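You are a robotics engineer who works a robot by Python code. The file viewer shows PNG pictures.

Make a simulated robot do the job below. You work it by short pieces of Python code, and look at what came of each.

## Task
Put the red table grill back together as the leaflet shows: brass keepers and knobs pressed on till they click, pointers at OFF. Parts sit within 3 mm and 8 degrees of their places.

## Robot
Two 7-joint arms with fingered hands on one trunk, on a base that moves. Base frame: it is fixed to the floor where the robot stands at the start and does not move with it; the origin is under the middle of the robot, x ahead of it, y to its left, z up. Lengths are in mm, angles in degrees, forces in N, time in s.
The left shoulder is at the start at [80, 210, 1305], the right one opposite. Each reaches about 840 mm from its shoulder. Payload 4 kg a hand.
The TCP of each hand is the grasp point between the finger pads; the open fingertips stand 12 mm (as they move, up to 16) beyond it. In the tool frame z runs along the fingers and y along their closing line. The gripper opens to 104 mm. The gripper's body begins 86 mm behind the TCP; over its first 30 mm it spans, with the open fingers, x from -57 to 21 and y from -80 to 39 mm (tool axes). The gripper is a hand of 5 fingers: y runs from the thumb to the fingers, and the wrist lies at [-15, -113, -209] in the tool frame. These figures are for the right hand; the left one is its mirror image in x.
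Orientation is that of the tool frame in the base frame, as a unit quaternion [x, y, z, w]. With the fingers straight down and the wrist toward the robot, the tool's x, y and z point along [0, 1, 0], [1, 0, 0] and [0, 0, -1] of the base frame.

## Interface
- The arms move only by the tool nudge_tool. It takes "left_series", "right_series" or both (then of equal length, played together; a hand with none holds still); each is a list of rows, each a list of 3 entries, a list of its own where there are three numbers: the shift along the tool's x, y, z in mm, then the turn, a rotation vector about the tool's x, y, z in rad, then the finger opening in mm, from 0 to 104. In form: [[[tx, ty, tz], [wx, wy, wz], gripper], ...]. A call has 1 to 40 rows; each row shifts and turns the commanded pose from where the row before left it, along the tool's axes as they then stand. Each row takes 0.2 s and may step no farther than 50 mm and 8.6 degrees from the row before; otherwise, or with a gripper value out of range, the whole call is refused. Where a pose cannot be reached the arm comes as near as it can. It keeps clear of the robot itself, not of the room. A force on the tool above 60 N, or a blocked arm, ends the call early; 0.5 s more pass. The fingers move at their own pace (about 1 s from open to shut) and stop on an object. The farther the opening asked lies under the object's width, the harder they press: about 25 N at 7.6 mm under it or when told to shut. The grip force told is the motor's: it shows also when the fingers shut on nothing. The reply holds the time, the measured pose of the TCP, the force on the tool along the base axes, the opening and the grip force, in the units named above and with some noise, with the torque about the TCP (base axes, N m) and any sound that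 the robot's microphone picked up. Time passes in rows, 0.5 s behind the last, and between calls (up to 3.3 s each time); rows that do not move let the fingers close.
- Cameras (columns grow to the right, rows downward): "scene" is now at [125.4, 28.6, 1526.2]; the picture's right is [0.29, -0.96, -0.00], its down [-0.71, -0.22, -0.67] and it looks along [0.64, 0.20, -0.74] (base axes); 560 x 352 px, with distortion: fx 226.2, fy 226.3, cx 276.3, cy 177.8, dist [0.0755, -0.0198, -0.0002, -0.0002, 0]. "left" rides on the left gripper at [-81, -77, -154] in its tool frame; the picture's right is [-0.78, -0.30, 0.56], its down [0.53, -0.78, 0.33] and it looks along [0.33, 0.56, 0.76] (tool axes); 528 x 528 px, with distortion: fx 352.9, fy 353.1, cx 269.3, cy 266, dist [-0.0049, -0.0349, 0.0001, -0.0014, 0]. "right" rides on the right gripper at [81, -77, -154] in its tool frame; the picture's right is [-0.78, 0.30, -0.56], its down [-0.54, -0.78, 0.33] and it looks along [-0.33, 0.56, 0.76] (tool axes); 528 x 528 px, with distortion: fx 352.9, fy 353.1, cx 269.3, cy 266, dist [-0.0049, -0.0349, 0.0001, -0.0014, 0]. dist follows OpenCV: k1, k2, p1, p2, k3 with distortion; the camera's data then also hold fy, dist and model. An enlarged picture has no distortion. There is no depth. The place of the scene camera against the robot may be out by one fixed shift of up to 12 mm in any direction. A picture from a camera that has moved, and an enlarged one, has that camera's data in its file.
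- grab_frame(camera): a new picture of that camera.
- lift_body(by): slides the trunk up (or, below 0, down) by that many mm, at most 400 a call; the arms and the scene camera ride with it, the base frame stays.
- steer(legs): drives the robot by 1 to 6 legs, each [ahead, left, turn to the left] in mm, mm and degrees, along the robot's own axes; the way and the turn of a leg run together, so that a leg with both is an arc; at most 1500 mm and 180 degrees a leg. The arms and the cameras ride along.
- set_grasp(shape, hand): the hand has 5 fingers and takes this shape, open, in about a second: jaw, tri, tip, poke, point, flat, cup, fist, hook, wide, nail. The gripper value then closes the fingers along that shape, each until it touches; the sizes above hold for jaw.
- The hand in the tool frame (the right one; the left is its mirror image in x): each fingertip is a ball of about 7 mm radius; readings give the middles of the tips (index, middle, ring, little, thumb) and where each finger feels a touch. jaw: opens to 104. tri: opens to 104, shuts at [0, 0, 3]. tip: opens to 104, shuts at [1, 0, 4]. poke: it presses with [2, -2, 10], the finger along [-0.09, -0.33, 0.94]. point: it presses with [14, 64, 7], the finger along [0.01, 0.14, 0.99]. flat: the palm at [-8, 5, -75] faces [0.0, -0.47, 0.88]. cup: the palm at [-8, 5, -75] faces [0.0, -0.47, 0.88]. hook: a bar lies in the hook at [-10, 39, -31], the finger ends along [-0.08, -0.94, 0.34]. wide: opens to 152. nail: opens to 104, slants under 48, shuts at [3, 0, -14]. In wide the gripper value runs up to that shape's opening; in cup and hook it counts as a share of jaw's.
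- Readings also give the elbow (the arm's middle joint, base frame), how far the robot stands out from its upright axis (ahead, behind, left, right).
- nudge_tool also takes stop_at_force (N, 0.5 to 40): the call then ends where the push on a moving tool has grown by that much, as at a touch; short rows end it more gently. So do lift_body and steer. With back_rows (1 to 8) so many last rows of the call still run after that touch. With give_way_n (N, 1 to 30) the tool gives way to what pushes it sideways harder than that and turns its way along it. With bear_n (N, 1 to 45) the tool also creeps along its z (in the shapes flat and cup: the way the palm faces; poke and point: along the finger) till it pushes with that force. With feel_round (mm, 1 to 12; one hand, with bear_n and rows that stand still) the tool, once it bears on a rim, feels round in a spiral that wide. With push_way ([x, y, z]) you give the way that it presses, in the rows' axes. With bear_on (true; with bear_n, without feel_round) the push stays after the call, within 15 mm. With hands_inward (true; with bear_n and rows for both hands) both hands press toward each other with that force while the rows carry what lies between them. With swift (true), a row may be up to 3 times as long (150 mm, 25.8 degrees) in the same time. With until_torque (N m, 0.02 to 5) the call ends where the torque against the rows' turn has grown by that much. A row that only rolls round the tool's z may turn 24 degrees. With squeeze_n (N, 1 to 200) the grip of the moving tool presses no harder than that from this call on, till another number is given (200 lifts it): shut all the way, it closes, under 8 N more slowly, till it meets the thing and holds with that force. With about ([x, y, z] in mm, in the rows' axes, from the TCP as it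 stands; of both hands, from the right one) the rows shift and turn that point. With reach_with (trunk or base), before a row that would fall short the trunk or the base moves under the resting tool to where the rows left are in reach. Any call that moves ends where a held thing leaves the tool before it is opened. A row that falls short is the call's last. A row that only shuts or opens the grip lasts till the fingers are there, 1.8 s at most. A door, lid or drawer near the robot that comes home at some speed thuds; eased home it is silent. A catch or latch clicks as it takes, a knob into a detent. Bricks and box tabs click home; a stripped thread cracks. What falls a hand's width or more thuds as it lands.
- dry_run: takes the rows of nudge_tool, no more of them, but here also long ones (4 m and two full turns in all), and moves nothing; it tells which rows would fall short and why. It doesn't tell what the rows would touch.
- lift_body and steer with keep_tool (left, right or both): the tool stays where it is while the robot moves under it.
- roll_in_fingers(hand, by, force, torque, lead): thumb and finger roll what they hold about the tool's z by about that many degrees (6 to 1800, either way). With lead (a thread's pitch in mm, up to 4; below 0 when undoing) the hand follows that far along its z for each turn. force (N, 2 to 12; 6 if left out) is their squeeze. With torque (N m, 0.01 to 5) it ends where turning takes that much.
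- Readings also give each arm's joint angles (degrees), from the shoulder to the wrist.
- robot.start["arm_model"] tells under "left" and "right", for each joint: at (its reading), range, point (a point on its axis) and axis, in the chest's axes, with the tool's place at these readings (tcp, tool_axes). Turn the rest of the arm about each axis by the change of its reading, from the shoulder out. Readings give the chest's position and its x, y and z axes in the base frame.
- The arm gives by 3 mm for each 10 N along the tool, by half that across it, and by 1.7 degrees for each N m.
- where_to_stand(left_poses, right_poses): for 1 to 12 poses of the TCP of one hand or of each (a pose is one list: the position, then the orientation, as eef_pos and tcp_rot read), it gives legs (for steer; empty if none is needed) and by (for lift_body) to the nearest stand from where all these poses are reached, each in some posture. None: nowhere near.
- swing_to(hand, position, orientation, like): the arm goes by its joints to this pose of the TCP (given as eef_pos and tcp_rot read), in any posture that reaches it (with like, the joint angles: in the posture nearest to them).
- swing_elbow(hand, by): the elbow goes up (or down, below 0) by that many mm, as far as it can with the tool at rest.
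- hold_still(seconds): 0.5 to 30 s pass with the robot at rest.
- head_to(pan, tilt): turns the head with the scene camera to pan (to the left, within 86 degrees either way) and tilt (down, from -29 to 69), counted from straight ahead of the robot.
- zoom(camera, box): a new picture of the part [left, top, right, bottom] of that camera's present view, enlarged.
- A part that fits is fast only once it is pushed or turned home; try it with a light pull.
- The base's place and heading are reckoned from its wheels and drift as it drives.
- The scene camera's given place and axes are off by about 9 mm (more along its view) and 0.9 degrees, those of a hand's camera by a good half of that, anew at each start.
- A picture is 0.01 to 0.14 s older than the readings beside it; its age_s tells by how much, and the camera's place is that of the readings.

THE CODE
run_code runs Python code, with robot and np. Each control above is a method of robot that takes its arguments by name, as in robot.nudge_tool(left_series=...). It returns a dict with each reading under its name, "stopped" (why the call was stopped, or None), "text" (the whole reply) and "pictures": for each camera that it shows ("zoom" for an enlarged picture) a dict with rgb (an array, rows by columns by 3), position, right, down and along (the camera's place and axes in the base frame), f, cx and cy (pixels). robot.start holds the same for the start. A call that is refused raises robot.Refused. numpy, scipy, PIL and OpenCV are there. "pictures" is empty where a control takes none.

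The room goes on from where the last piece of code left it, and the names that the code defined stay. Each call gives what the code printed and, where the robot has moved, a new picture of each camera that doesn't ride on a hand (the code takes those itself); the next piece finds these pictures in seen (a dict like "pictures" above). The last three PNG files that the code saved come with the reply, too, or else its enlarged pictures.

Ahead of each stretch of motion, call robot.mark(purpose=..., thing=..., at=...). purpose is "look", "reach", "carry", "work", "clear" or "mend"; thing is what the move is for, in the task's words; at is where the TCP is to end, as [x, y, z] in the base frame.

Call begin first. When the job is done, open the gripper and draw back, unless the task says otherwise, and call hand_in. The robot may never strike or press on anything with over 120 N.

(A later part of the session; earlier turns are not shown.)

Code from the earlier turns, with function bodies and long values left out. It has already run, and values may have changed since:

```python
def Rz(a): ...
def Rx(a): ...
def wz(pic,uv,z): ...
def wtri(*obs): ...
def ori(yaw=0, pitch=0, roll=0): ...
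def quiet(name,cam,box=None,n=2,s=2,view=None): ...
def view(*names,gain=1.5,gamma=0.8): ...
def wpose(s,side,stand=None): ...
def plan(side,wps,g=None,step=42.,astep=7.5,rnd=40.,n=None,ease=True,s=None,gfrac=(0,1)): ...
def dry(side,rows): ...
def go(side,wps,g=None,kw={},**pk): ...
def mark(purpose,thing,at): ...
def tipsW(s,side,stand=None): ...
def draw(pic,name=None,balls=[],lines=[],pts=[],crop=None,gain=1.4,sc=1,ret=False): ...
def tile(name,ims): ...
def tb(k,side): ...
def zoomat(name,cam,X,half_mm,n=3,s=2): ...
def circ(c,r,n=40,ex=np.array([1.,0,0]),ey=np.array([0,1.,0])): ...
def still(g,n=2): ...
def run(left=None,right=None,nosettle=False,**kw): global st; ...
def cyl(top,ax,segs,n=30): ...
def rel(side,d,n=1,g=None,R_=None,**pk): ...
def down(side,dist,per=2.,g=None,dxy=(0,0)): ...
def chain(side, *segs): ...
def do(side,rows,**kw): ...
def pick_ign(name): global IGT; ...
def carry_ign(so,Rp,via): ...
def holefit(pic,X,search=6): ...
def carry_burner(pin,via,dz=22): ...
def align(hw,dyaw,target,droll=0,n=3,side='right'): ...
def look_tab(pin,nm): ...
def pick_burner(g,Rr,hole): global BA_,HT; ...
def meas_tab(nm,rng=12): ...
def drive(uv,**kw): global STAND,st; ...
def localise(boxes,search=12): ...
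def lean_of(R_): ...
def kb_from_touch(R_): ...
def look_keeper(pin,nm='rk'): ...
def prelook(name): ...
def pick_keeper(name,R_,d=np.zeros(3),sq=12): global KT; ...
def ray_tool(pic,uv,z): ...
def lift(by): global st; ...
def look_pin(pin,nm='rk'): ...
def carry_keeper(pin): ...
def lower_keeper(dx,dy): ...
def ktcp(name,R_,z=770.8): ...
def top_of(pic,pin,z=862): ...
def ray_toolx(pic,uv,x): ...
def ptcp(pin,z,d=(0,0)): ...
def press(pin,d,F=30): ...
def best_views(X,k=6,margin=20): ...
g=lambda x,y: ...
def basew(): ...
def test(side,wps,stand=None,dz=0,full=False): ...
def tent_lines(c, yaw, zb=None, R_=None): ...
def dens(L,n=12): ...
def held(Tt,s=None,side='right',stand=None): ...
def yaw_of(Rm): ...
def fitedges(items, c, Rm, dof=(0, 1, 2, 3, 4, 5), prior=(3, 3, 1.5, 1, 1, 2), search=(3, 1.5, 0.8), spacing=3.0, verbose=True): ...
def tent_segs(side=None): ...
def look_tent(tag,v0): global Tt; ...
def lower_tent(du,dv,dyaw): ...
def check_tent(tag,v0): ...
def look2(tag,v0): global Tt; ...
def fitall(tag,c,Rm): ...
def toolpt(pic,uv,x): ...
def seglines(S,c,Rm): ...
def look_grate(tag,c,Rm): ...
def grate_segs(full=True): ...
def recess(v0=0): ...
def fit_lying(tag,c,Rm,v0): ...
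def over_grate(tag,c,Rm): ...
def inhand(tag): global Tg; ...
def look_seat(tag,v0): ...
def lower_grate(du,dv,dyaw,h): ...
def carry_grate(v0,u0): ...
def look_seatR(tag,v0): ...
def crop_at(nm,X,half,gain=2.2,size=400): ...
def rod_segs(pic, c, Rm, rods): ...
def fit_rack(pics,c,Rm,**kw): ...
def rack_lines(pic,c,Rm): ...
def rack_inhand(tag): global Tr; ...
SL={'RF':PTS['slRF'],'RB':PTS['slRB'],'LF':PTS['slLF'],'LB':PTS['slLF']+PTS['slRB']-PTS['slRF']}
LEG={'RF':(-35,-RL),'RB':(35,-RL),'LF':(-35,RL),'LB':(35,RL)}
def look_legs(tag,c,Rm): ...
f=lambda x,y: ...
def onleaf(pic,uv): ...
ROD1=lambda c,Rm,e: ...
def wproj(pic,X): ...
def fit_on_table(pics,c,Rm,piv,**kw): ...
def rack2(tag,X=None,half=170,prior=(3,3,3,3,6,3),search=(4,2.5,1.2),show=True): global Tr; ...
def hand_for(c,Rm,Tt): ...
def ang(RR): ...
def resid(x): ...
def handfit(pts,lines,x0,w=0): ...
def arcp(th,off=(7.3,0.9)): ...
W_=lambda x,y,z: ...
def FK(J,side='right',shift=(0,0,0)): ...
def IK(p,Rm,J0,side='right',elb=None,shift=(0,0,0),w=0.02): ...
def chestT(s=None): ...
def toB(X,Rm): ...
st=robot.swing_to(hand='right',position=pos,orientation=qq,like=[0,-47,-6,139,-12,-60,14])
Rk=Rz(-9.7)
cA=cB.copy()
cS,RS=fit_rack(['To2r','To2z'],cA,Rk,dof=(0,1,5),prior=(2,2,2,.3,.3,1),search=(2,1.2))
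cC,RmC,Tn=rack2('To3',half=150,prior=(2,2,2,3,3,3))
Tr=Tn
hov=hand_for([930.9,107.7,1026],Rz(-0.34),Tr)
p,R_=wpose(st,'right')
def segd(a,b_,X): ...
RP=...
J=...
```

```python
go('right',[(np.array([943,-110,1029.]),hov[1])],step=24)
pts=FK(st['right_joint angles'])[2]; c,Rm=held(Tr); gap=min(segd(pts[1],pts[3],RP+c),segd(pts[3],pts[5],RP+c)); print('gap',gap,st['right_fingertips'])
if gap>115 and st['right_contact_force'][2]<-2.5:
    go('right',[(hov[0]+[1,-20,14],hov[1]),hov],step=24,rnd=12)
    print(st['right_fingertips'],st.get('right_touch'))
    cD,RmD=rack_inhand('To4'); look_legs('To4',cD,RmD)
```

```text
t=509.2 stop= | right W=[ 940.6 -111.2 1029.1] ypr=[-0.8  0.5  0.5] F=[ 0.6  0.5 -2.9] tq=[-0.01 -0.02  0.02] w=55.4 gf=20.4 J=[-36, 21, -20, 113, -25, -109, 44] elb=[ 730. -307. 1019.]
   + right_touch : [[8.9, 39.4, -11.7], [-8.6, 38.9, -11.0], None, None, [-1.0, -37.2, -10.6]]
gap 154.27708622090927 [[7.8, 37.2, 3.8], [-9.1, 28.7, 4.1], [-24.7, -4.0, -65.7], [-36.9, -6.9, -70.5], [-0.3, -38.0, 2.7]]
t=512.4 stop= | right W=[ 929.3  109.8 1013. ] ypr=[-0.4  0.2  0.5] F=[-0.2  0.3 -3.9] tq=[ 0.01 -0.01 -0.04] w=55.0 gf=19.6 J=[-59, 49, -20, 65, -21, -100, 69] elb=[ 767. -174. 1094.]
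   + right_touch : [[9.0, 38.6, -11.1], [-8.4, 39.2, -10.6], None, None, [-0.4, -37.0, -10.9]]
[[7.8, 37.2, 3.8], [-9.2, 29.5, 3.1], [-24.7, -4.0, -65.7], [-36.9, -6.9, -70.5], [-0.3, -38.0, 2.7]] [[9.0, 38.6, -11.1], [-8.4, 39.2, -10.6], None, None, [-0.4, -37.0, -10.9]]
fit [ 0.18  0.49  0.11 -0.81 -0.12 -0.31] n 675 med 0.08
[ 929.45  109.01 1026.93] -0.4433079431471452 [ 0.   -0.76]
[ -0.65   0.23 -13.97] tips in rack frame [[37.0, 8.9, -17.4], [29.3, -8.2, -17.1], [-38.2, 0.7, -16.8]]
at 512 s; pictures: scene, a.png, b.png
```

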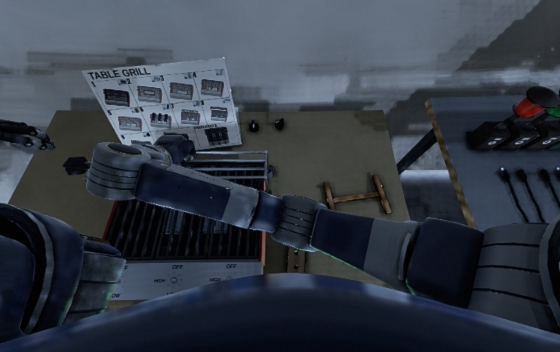

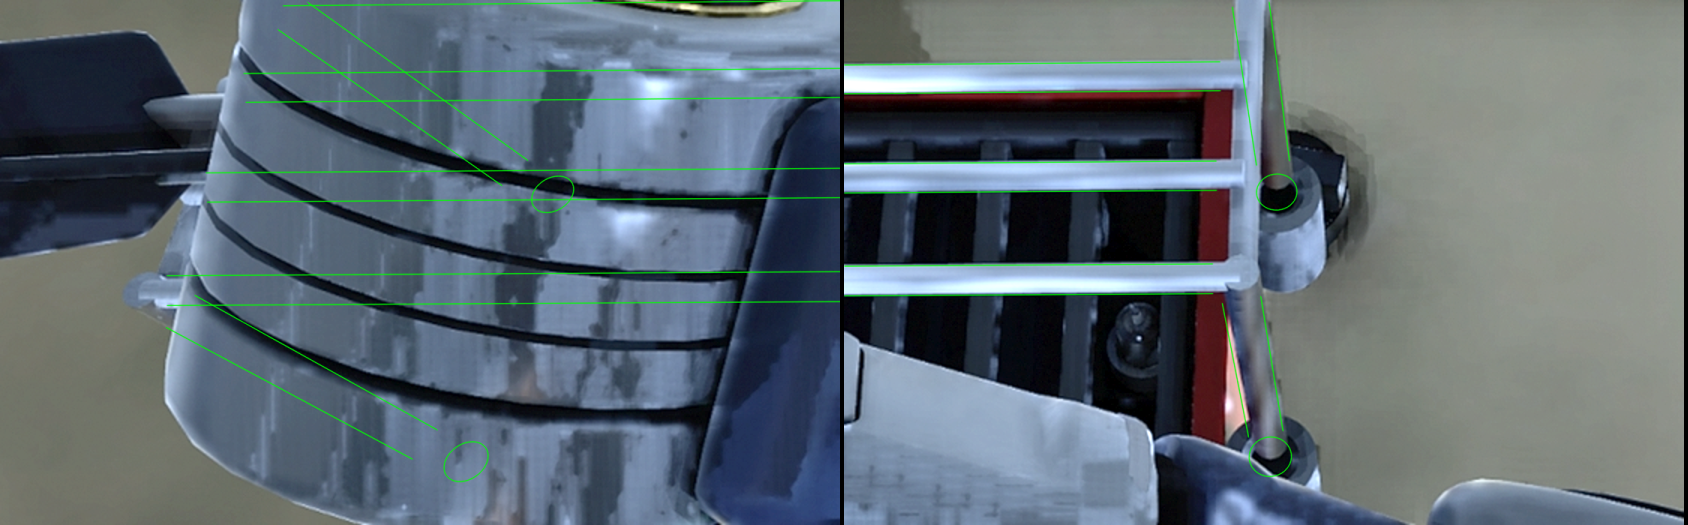

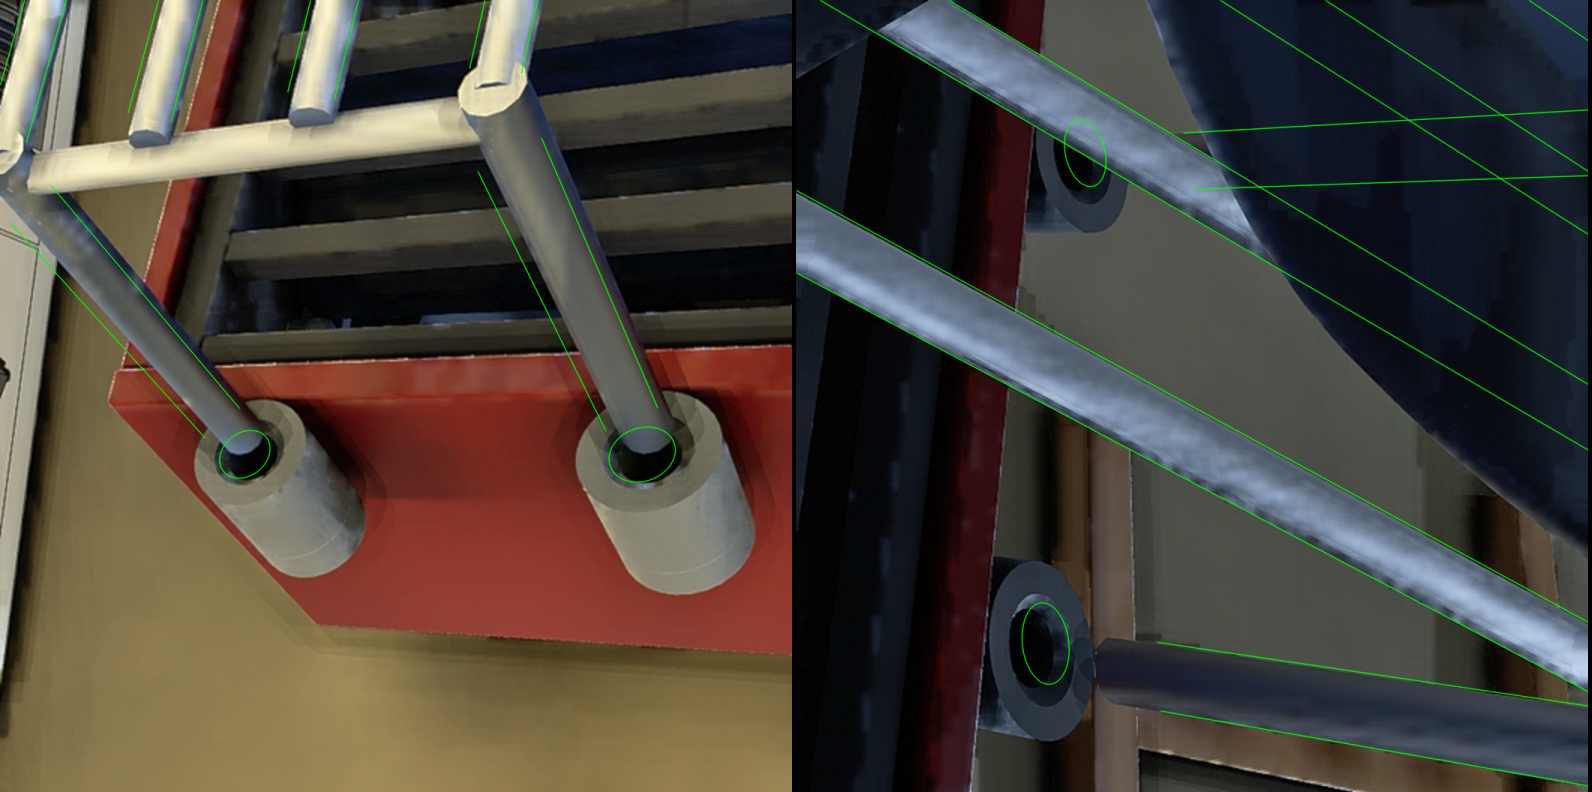

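```python
cE,RmE=fit_rack(['To4l','To4r','To4sR','To4'],cD+[-0.7,0,0],RmD,prior=(2,2,2,2,2,2),search=(2.5,1.5,0.8))
print(cE,ang(RmE))
for k,(x,y) in LEG.items(): print(k,(cE+RmE@np.array([x,y,-92.])-SL[k]).round(1))
ims=[draw('To4'+k,lines=rack_lines('To4'+k,cE,RmE)+[circ(X,5) for X in SL.values()]+[circ(cE+RmE@np.array([x,y,-92.]),3) for x,y in LEG.values()],ret=True,sc=0.75,gain=2.2 if k[0]=='s' else 1.5) for k in ('l','r','sR')]
tile('a',ims[:2]); tile('b',ims[2:])
```

```text
fit [ 0.42 -0.93  0.58  0.19  0.31  0.16] n 1104 med 0.11
[ 929.17  108.07 1027.51] [-0.3 -0.6 -0.3]
RF [-2.  -0.8 13.1]
RB [-2.1 -0.7 12.8]
LF [-2.4 -0.4  8.9]
LB [-2.5 -0.3  8.6]
at 512 s; pictures: a.png, b.png
```

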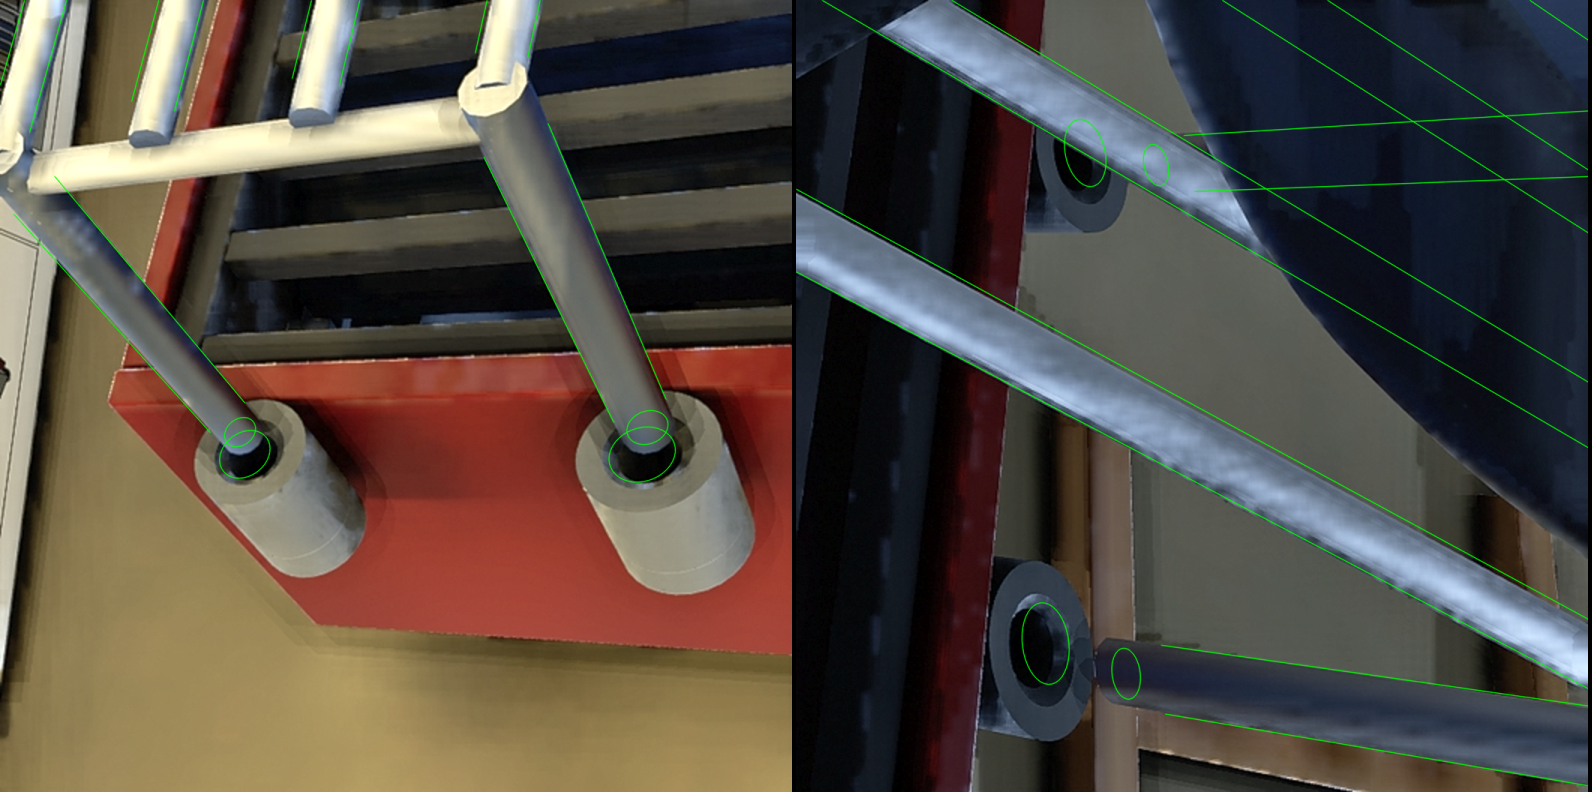

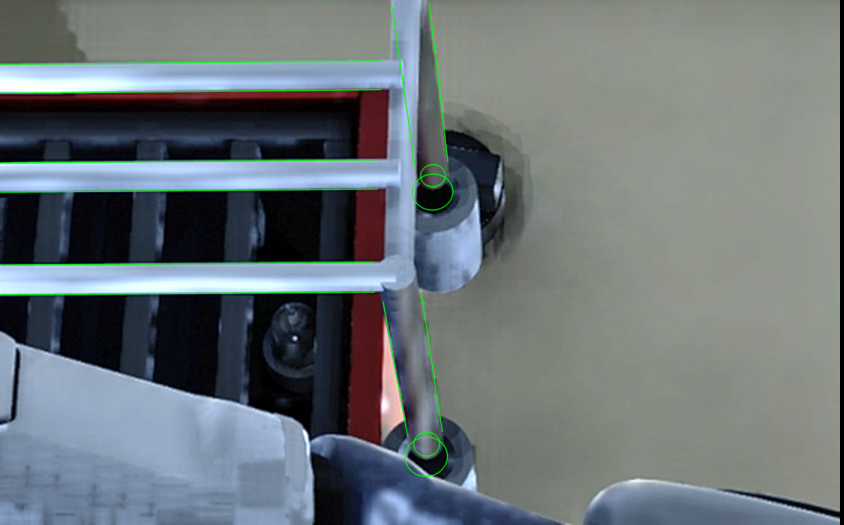

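```python
p,R_=wpose(st,'right'); Tr=(R_.T@(cE-p),R_.T@RmE); Rh=Rx(0.45)@R_
mark('carry','warming rack',[930.9,107.7,970])
rows=chain('right',([(p+[1.6,-0.3,-3],Rh)],dict(n=2)),([(p+[1.6,-0.3,-63],Rh)],dict(n=15,ease=False)))
run(right=rows,stop_at_force=7)
print(st['right_fingertips'],st.get('right_touch'),st.get('heard'))
cF,RmF=rack_inhand('To5'); look_legs('To5',cF,RmF)
```

```text
t=515.5 stop=stopped in row 13 (right hand): the force on the tool changed by as much as was asked; the commanded pose now lies on the row's line, as far along as  | right W=[930.6 108.1 977.5] ypr=[-0.4  0.2  0.8] F=[-0.7 -0.4 -2.7] tq=[ 0.03 -0.05 -0.05] w=53.2 gf=20.7 J=[-59, 46, -21, 63, -21, -95, 72] elb=[ 760. -185. 1082.]
   + right_touch : [[9.9, 39.2, -14.6], [-9.1, 39.1, -13.9], None, None, [0.4, -36.4, -13.9]]
[[7.8, 36.8, 3.4], [-9.5, 28.6, 3.4], [-24.7, -4.0, -65.7], [-36.9, -6.9, -70.5], [-0.8, -36.3, 3.2]] [[9.9, 39.2, -14.6], [-9.1, 39.1, -13.9], None, None, [0.4, -36.4, -13.9]] None
fit [ 0.11  0.83  3.14  0.32 -0.04  0.  ] n 641 med 0.09
[930.65 107.12 995.22] -0.26173764330864385 [-0.27  0.12]
[ -0.7    0.08 -17.69] tips in rack frame [[36.9, 8.7, -20.7], [28.7, -8.6, -21.0], [-36.2, 0.2, -21.2]]
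at 516 s; pictures: scene, a.png, b.png
```

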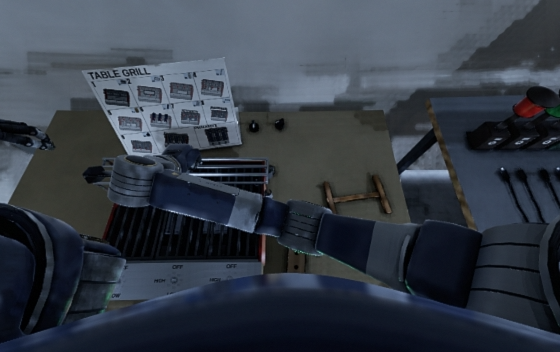

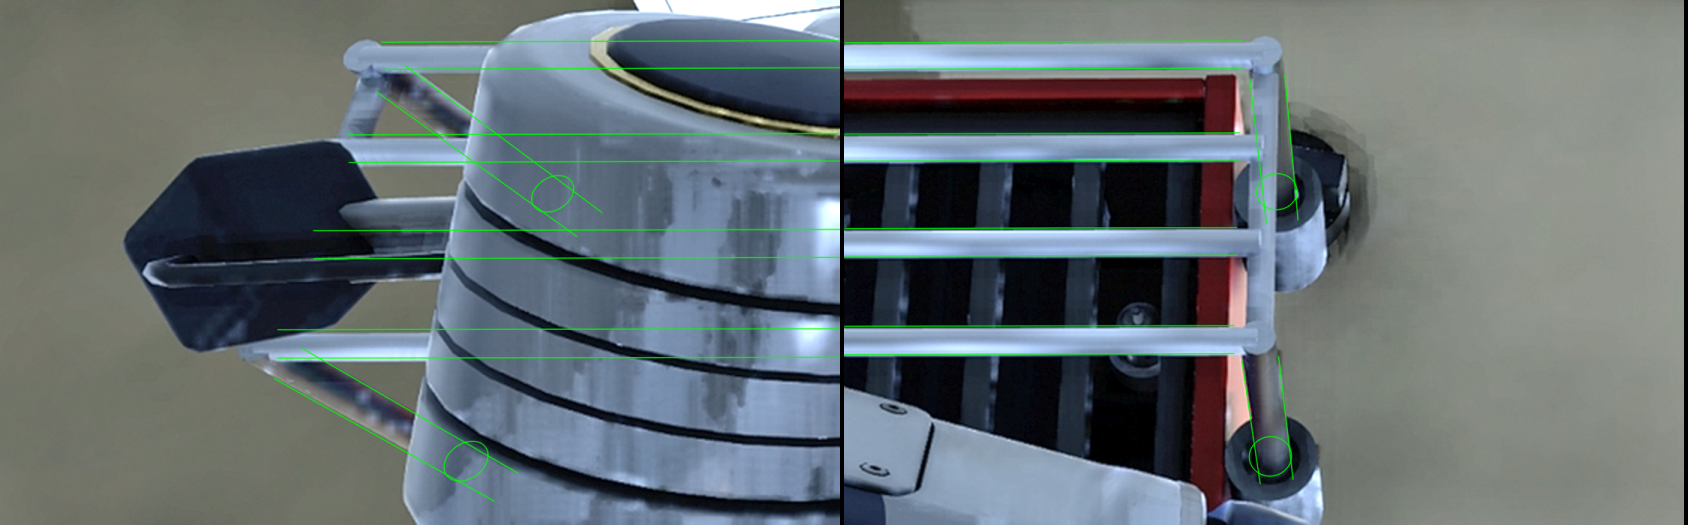

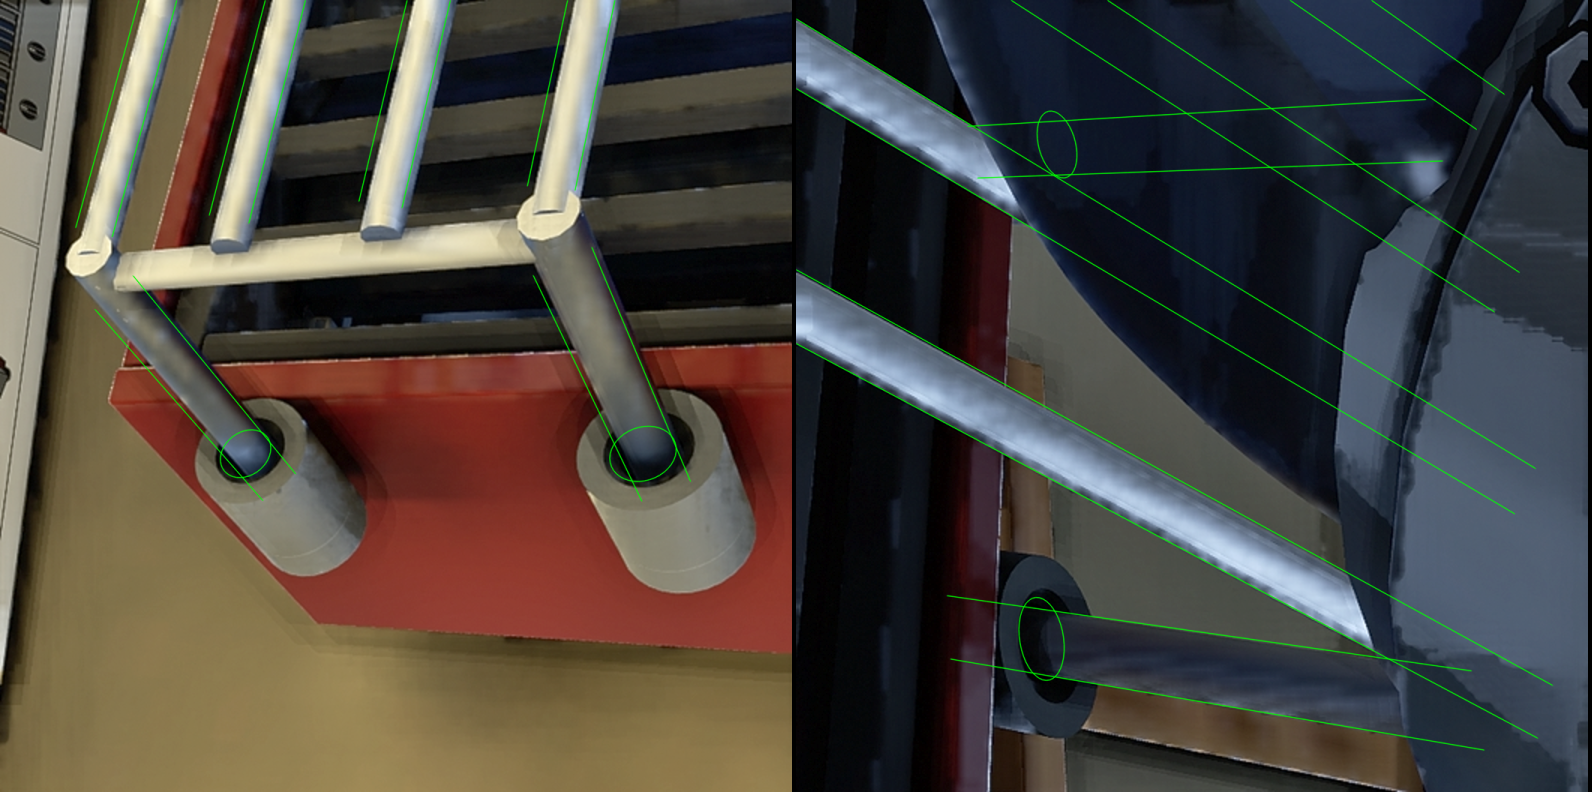

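```python
cG,RmG=fit_rack(['To5l','To5r','To5sR','To5'],cF,RmF,prior=(2,2,2,2,2,2),search=(2.5,1.5,0.8)); print(cG,ang(RmG))
X=SL['LF']
L=[circ([X[0],X[1],z],10.0) for z in (924.7,901,894)]
draw('To5l','a',lines=L+rack_lines('To5l',cG,RmG),crop=(700,480,1056,840),sc=2.5)
for k in ('LF','RF'): print(k,(cG+RmG@np.array([*LEG[k],-93.5])).round(1))
```

```text
fit [-0.13 -0.4   0.    0.3   0.28  0.09] n 1164 med 0.1
[930.52 106.72 995.22] [-0.2  0.4 -0.5]
LF [895.3 321.5 903.6]
RF [ 894.  -106.5  900.5]
at 516 s; pictures: a.png
```

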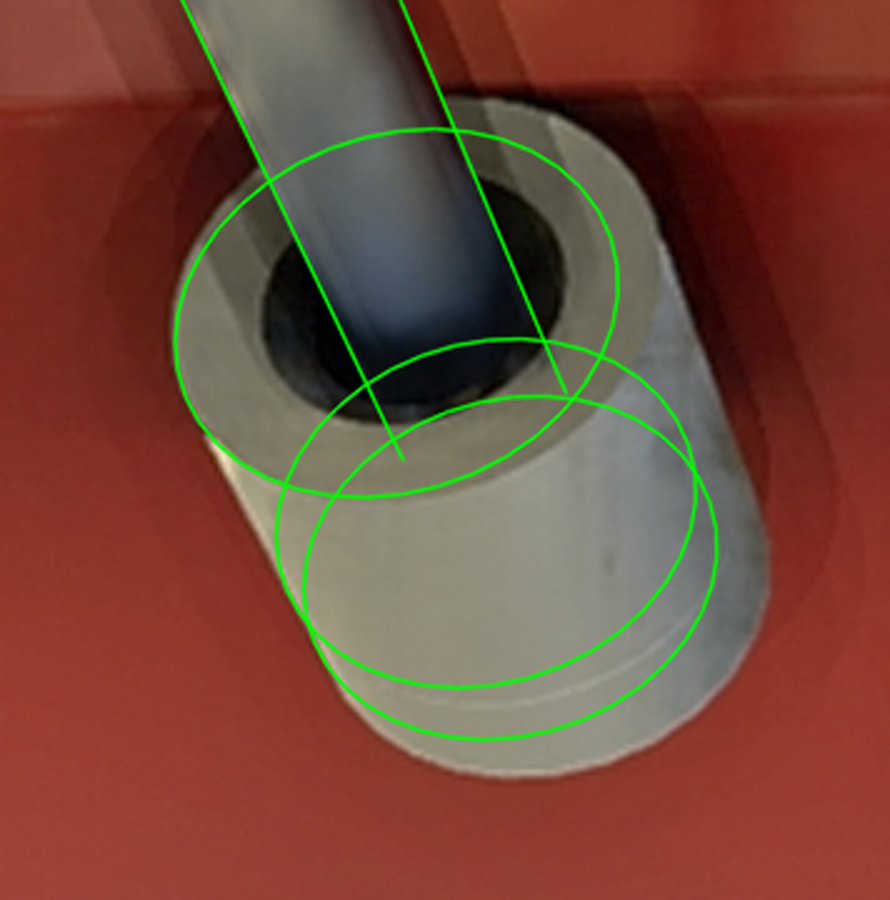

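```python
SP={'R':np.array([673.1,-20.8,935.6]),'M':np.array([673.8,109,935.6]),'L':np.array([674.6,238.7,935.6])}
def tryik(X,Rm,stand,dz=0,seeds=([0,10,0,100,0,-70,0],)):
    sh=np.r_[np.array(stand)-basew(),dz]; out=[]
    for s0 in seeds:
        J,e=IK(np.array(X,float),Rm,s0,shift=sh); out.append((J.round().astype(int).tolist(),round(e,1),FK(J,shift=sh)[2][3].round().astype(int).tolist()))
    return out
print(basew(),{k:st[k] for k in st if 'stands out' in k or 'out from' in k or 'outline' in k or 'extent' in k})
print([k for k in st])
for yaw in (-90,-63):
    for stand in [(250,0),(250,150),(300,250),(200,100),(350,300)]:
        for dz in (0,100):
            print(yaw,stand,dz,tryik([673,-21,950],ori(yaw,0,0),stand,dz,([0,10,0,100,0,-70,90],)))
for sp in 'ML':
  for stand in [(520,-50),(450,-50),(588,-100),(450,-150)]:
    print(180,sp,stand,tryik(SP[sp]+[0,0,14],ori(180,0,0),stand,0,([-60,40,0,70,0,-90,-100],)))
```

```text
[ 568.96 -152.46] {'stands out': [438.0, 270.0, 758.0, 298.0]}
['stopped', 'text', 'clock', 'left_eef_pos', 'left_tcp_rot', 'left_contact_force', 'left_wrist_torque', 'left_grip_width', 'left_gripper_force', 'left_shape', 'left_fingertips', 'left_joint angles', 'left_elbow', 'right_eef_pos', 'right_tcp_rot', 'right_contact_force', 'right_wrist_torque', 'right_grip_width', 'right_gripper_force', 'right_shape', 'right_fingertips', 'right_touch', 'right_joint angles', 'right_elbow', "right joints allow a turn about the tool's z of", 'trunk travel left (down, up)', 'robot x, y, heading', 'stands out', 'chest position', 'chest axes', 'head pan, tilt', 'stopped in row 13 (right hand)', 'pictures']
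-90 (250, 0) 0 [([-68, 43, 44, 71, -66, -115, 102], np.float64(0.0), [392, -19, 1076])]
-90 (250, 0) 100 [([-37, 32, -9, 58, -23, -115, 129], np.float64(0.0), [447, -121, 1140])]
-90 (250, 150) 0 [([-51, 26, 35, 92, -56, -115, 85], np.float64(0.0), [393, 41, 1026])]
-90 (250, 150) 100 [([-15, 16, -13, 80, -31, -110, 109], np.float64(0.0), [394, -43, 1111])]
-90 (300, 250) 0 [([-29, 9, 21, 109, -45, -115, 78], np.float64(0.1), [401, 65, 1005])]
-90 (300, 250) 100 [([-5, 1, -5, 96, -37, -101, 94], np.float64(0.0), [367, 42, 1104])]
-90 (200, 100) 0 [([-43, 36, 24, 75, -54, -115, 93], np.float64(0.0), [391, 10, 1049])]
-90 (200, 100) 100 [([-20, 29, -13, 63, -26, -109, 115], np.float64(0.0), [404, -66, 1133])]
-90 (350, 300) 0 [([0, -2, 1, 119, -40, -111, 72], np.float64(0.0), [400, 95, 1005])]
-90 (350, 300) 100 [([-2, -9, 2, 105, -37, -94, 87], np.float64(0.0), [361, 94, 1111])]
-63 (250, 0) 0 [([-54, 28, 13, 84, -47, -115, 87], np.float64(0.0), [400, -101, 1031])]
-63 (250, 0) 100 [([-30, 24, -22, 72, -26, -107, 107], np.float64(0.0), [422, -160, 1122])]
-63 (250, 150) 0 [([-11, 13, -16, 104, -36, -112, 74], np.float64(0.0), [380, -51, 1008])]
-63 (250, 150) 100 [([-12, 6, -14, 91, -36, -95, 85], np.float64(0.0), [343, -57, 1104])]
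-63 (300, 250) 0 [([-4, -1, -3, 119, -35, -100, 58], np.float64(0.0), [352, 42, 1005])]
-63 (300, 250) 100 [([-6, -9, -1, 104, -35, -83, 71], np.float64(0.0), [313, 38, 1111])]
-63 (200, 100) 0 [([-15, 25, -19, 89, -32, -113, 82], np.float64(0.0), [389, -83, 1025])]
-63 (200, 100) 100 [([-16, 19, -18, 76, -31, -97, 92], np.float64(0.0), [359, -89, 1115])]
-63 (350, 300) 0 [([-2, -13, 7, 127, -29, -93, 51], np.float64(0.0), [345, 95, 1016])]
-63 (350, 300) 100 [([-5, -20, 8, 112, -30, -74, 64], np.float64(0.0), [309, 88, 1129])]
180 M (520, -50) [([-49, 35, -23, 76, 53, -115, -93], np.float64(0.0), [708, -143, 1046])]
180 M (450, -50) [([-40, 42, -28, 66, 57, -115, -100], np.float64(0.0), [679, -142, 1069])]
180 M (588, -100) [([-79, 37, 8, 70, 34, -115, -94], np.float64(0.0), [696, -142, 1053])]
180 M (450, -150) [([-66, 59, 12, 34, 22, -110, -115], np.float64(0.0), [628, -129, 1131])]
180 L (520, -50) [([-74, 58, 13, 35, 24, -106, -108], np.float64(0.0), [664, -19, 1129])]
180 L (450, -50) [([-65, 68, 14, 16, 19, -102, -117], np.float64(0.0), [639, -7, 1173])]
180 L (588, -100) [([-80, 68, 16, 16, 21, -93, -105], np.float64(0.0), [709, -36, 1175])]
180 L (450, -150) [([-67, 77, 16, 2, 18, -87, -117], np.float64(60.5), [636, -87, 1216])]
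at 516 s; pictures: none, as the robot has not moved
```

```python
p,R_=wpose(st,'right')
mark('clear','warming rack',[1085,-150,1040])
rows=chain('right',([p+[0,0,-2.5]],dict(n=1)),('still',92,1),([(p+[0,0,62],R_),(np.array([1010,-30,1050.]),ori(2,0,0)),(np.array([1085,-150,1040.]),ori(3,0,0))],dict(step=38,rnd=20)))
do('right',rows,squeeze_n=200)
zoomat('To6sR','scene',np.array([930,-106,960.]),55,n=4); zoomat('To6sL','scene',np.array([932,322,960.]),65,n=4); zoomat('To6l','left',np.array([932,322,955.]),70); zoomat('To6s','scene',np.array([932,107,980.]),220,n=4)
cH,RmH=fit_rack(['To6l','To6sR','To6sL'],cG-[0,0,1],Rz(-0.34),prior=(2,2,3,2,2,2),search=(2.5,1.5,0.8)); print(cH,ang(RmH))
ims=[draw('To6'+k,lines=rack_lines('To6'+k,cH,RmH),ret=True,sc=0.75,gain=2.2 if k[0]=='s' else 1.4) for k in ('sL','sR','l','s')]
tile('a',ims[:2]); tile('b',ims[2:])
```

```text
t=519.6 stop= | right W=[1084.8 -148.9 1039.5] ypr=[ 3.1 -0.2  0.2] F=[ 0.6 -0.1  0.1] tq=[ 0.02 -0.02 -0.01] w=93.4 gf=0.1 J=[-22, 34, -11, 95, -11, -96, 25] elb=[ 798. -302. 1046.]
fit [-0.55 -0.33  0.12 -0.13  0.12  0.03] n 826 med 0.08
[929.97 106.38 994.34] [-0.3 -0.1 -0.1]
at 520 s; pictures: scene, a.png, b.png
```

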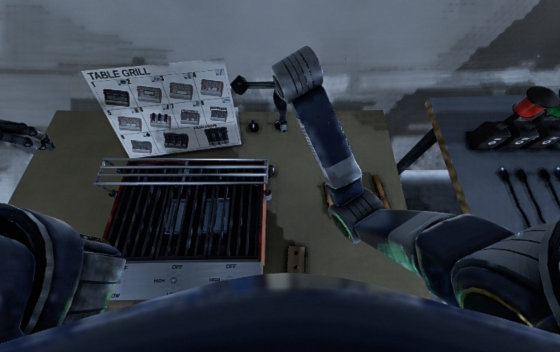

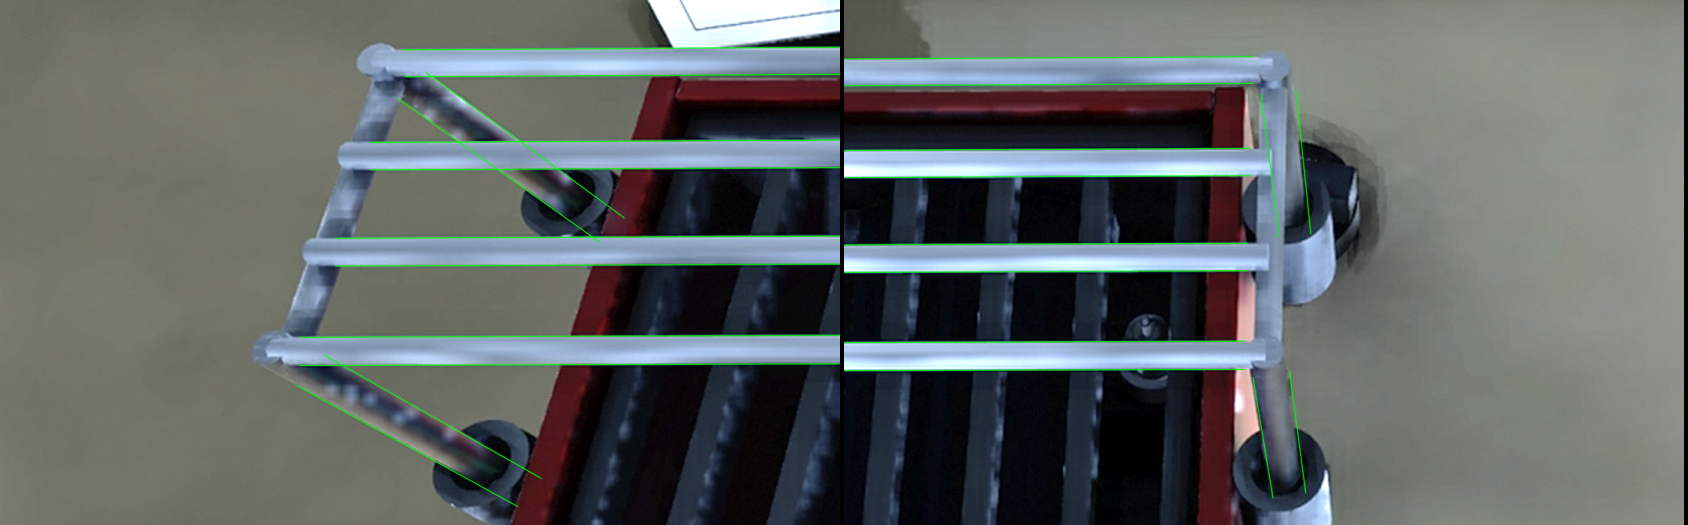

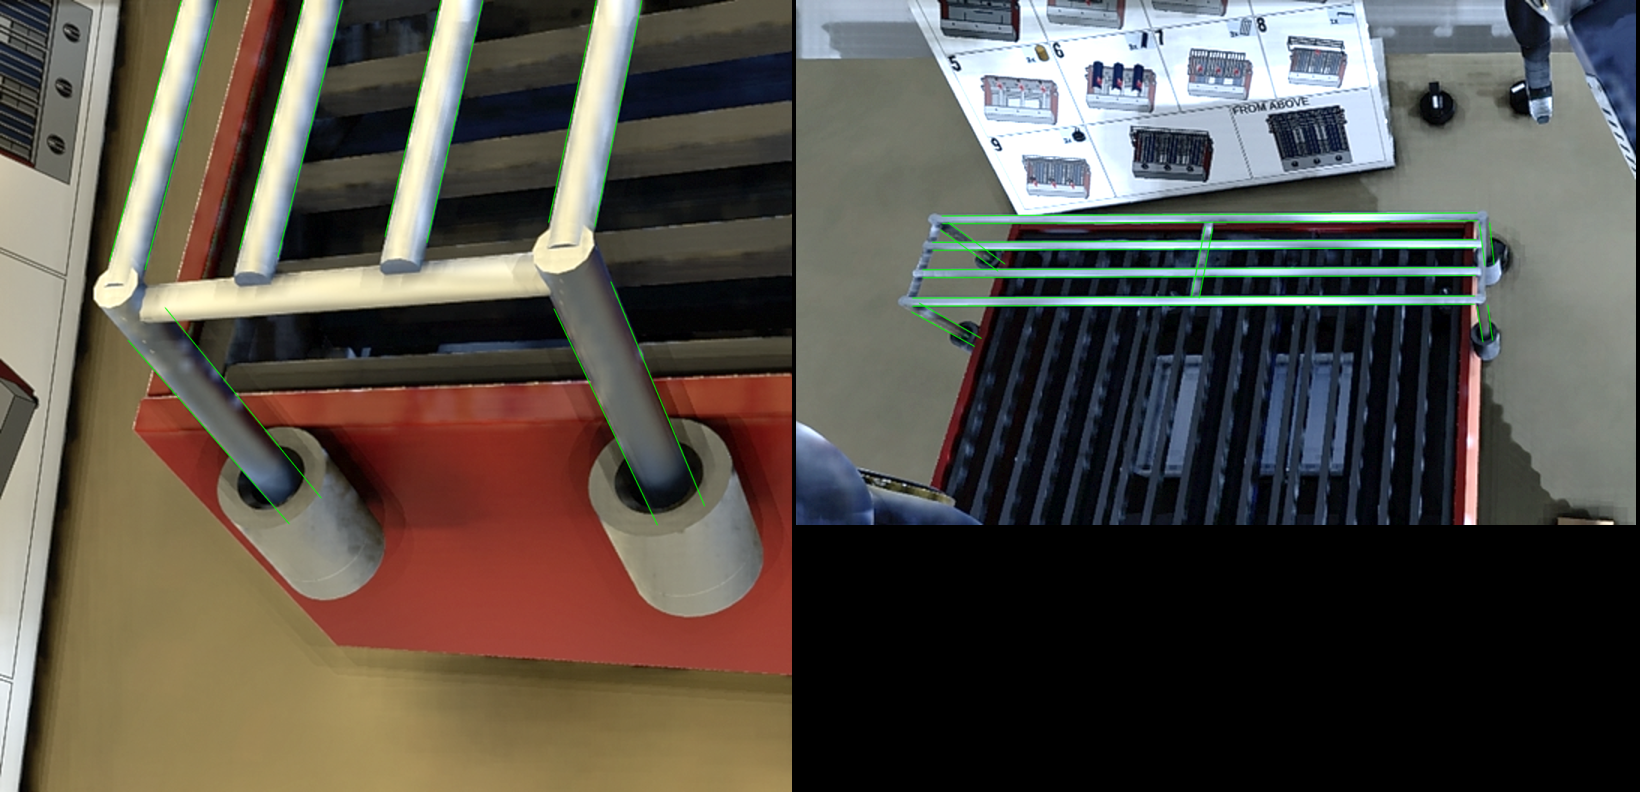

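```python
quiet('Tk0r','right',None,n=3)
zoomat('Tk0A','right',np.array([1265,-50,778.]),40,n=4); zoomat('Tk0B','right',np.array([1265,-155,778.]),40,n=4)
zoomat('Tk0sA','scene',np.array([1265,-100,778.]),60,n=4); zoomat('Tk0sP','scene',np.array([690,109,924.]),110,n=4)
tile('a',[draw('Tk0A',ret=True,sc=0.75,gain=2.2),draw('Tk0B',ret=True,sc=0.75,gain=2.2)]); tile('b',[draw('Tk0sA',ret=True,sc=0.75,gain=2.5),draw('Tk0sP',ret=True,sc=0.75,gain=1.6)]); view('Tk0r')
```

```text
at 520 s; pictures: a.png, b.png, Tk0r.png
```

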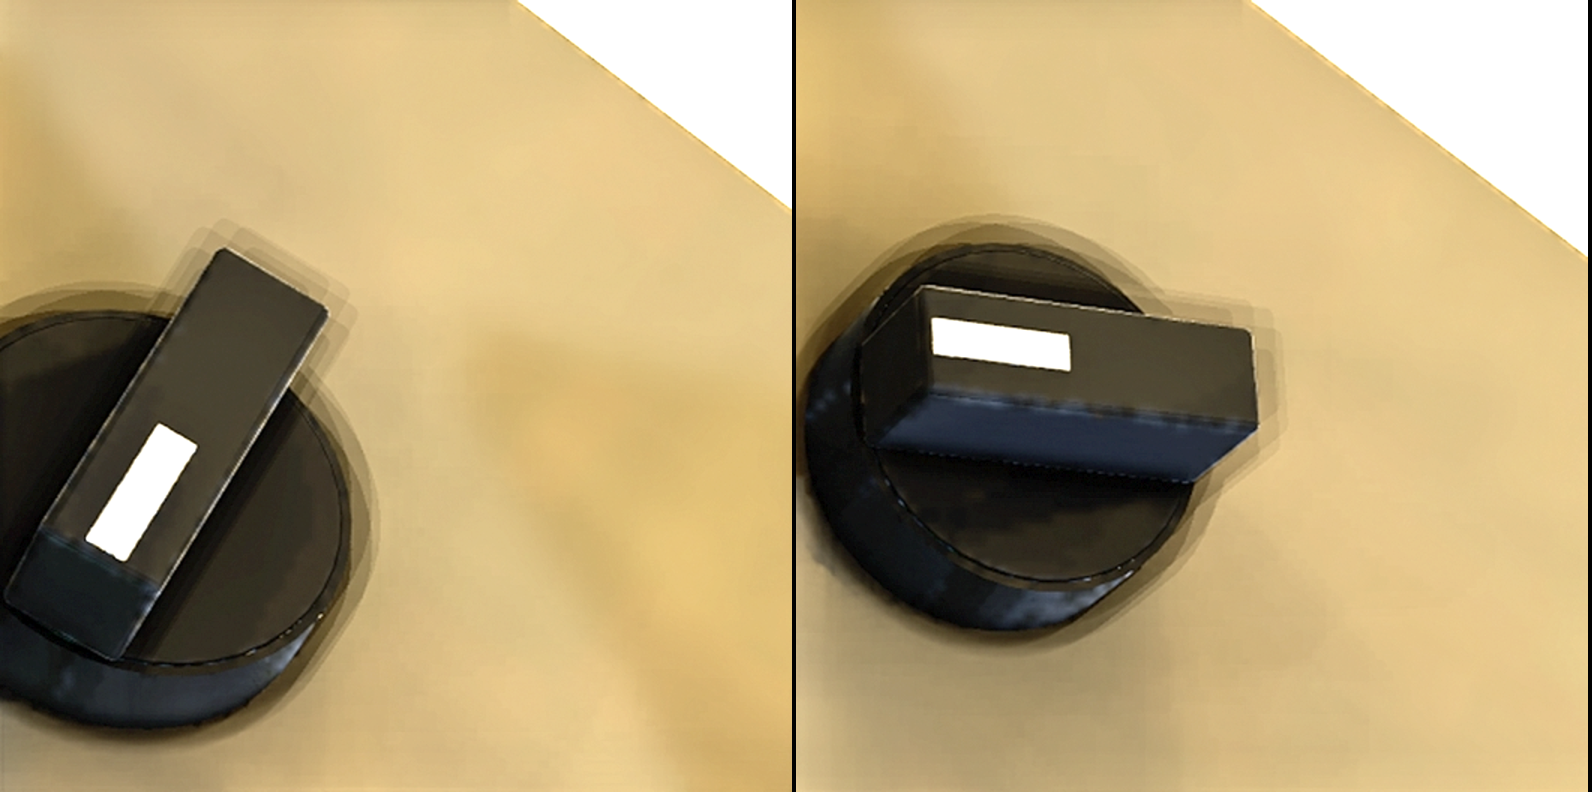

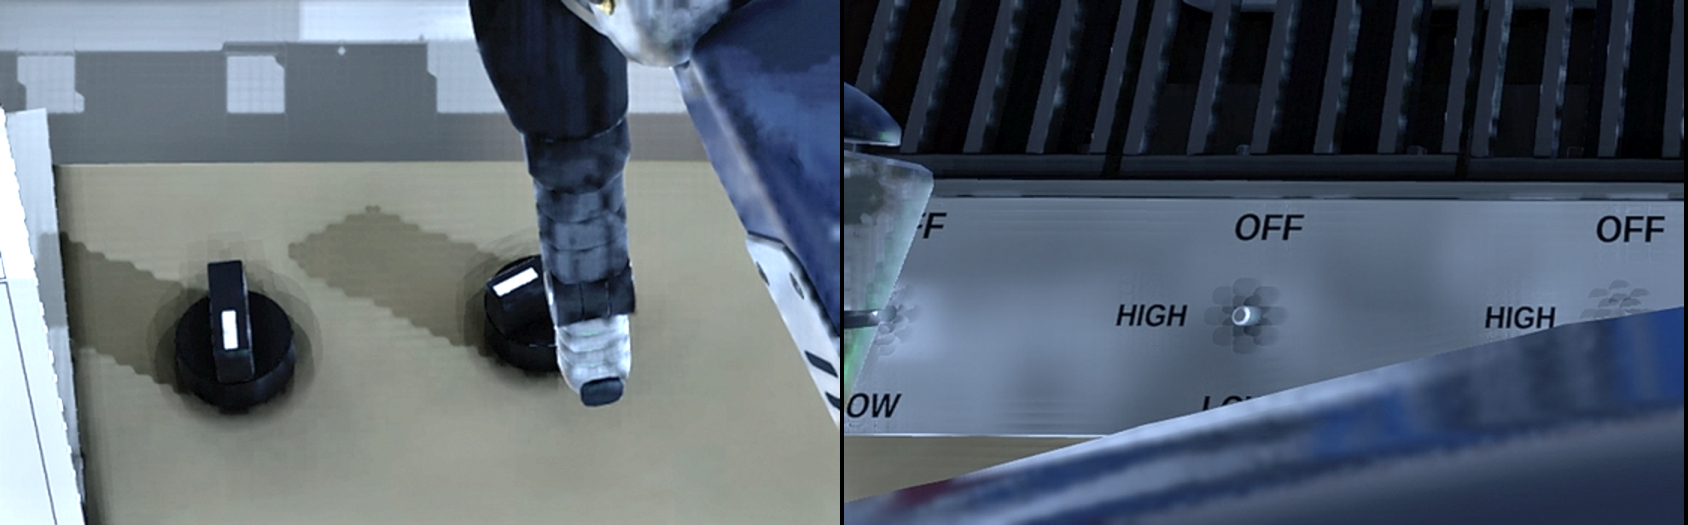

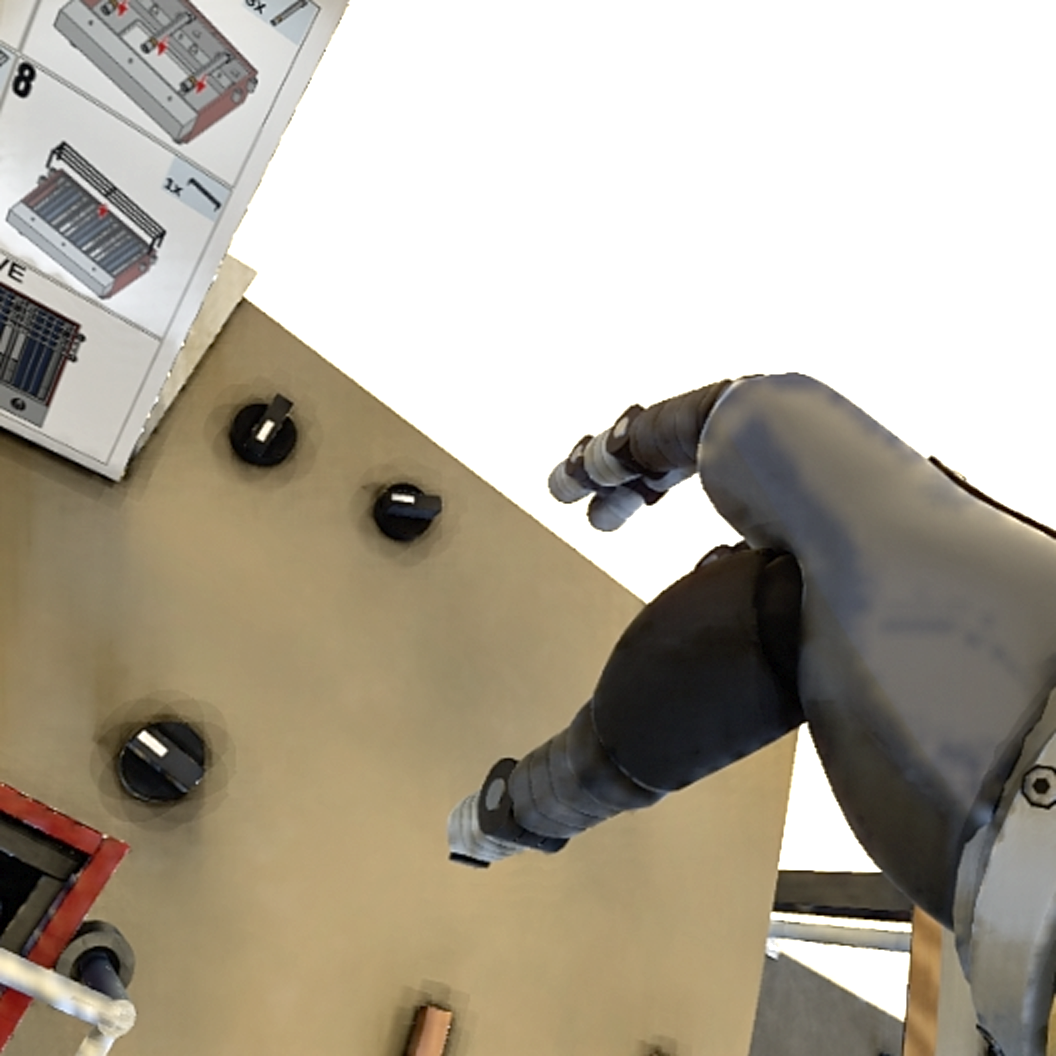

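```python
KN={n:wz('Tk0r',uv,775) for n,uv in {'A':(264,431),'B':(405,510),'C':(163,762)}.items()}; print(KN)
for n in KN: zoomat('Tk0'+n,'right',KN[n]+[0,0,3],36,n=4)
zoomat('Tk0sA','scene',KN['A'],40,n=4)
print(wtri(('Tk0A',(0,0)),('Tk0sA',(0,0))) is None)
tile('a',[draw('Tk0'+n,ret=True,sc=0.6,gain=2.6) for n in 'ABC']); view('Tk0sA',gain=3)
```

```text
{'A': array([1239.5 ,  -35.03,  775.  ]), 'B': array([1251.91, -139.13,  775.  ]), 'C': array([1042.73,  -98.87,  775.  ])}
False
at 520 s; pictures: a.png, Tk0sA.png
```

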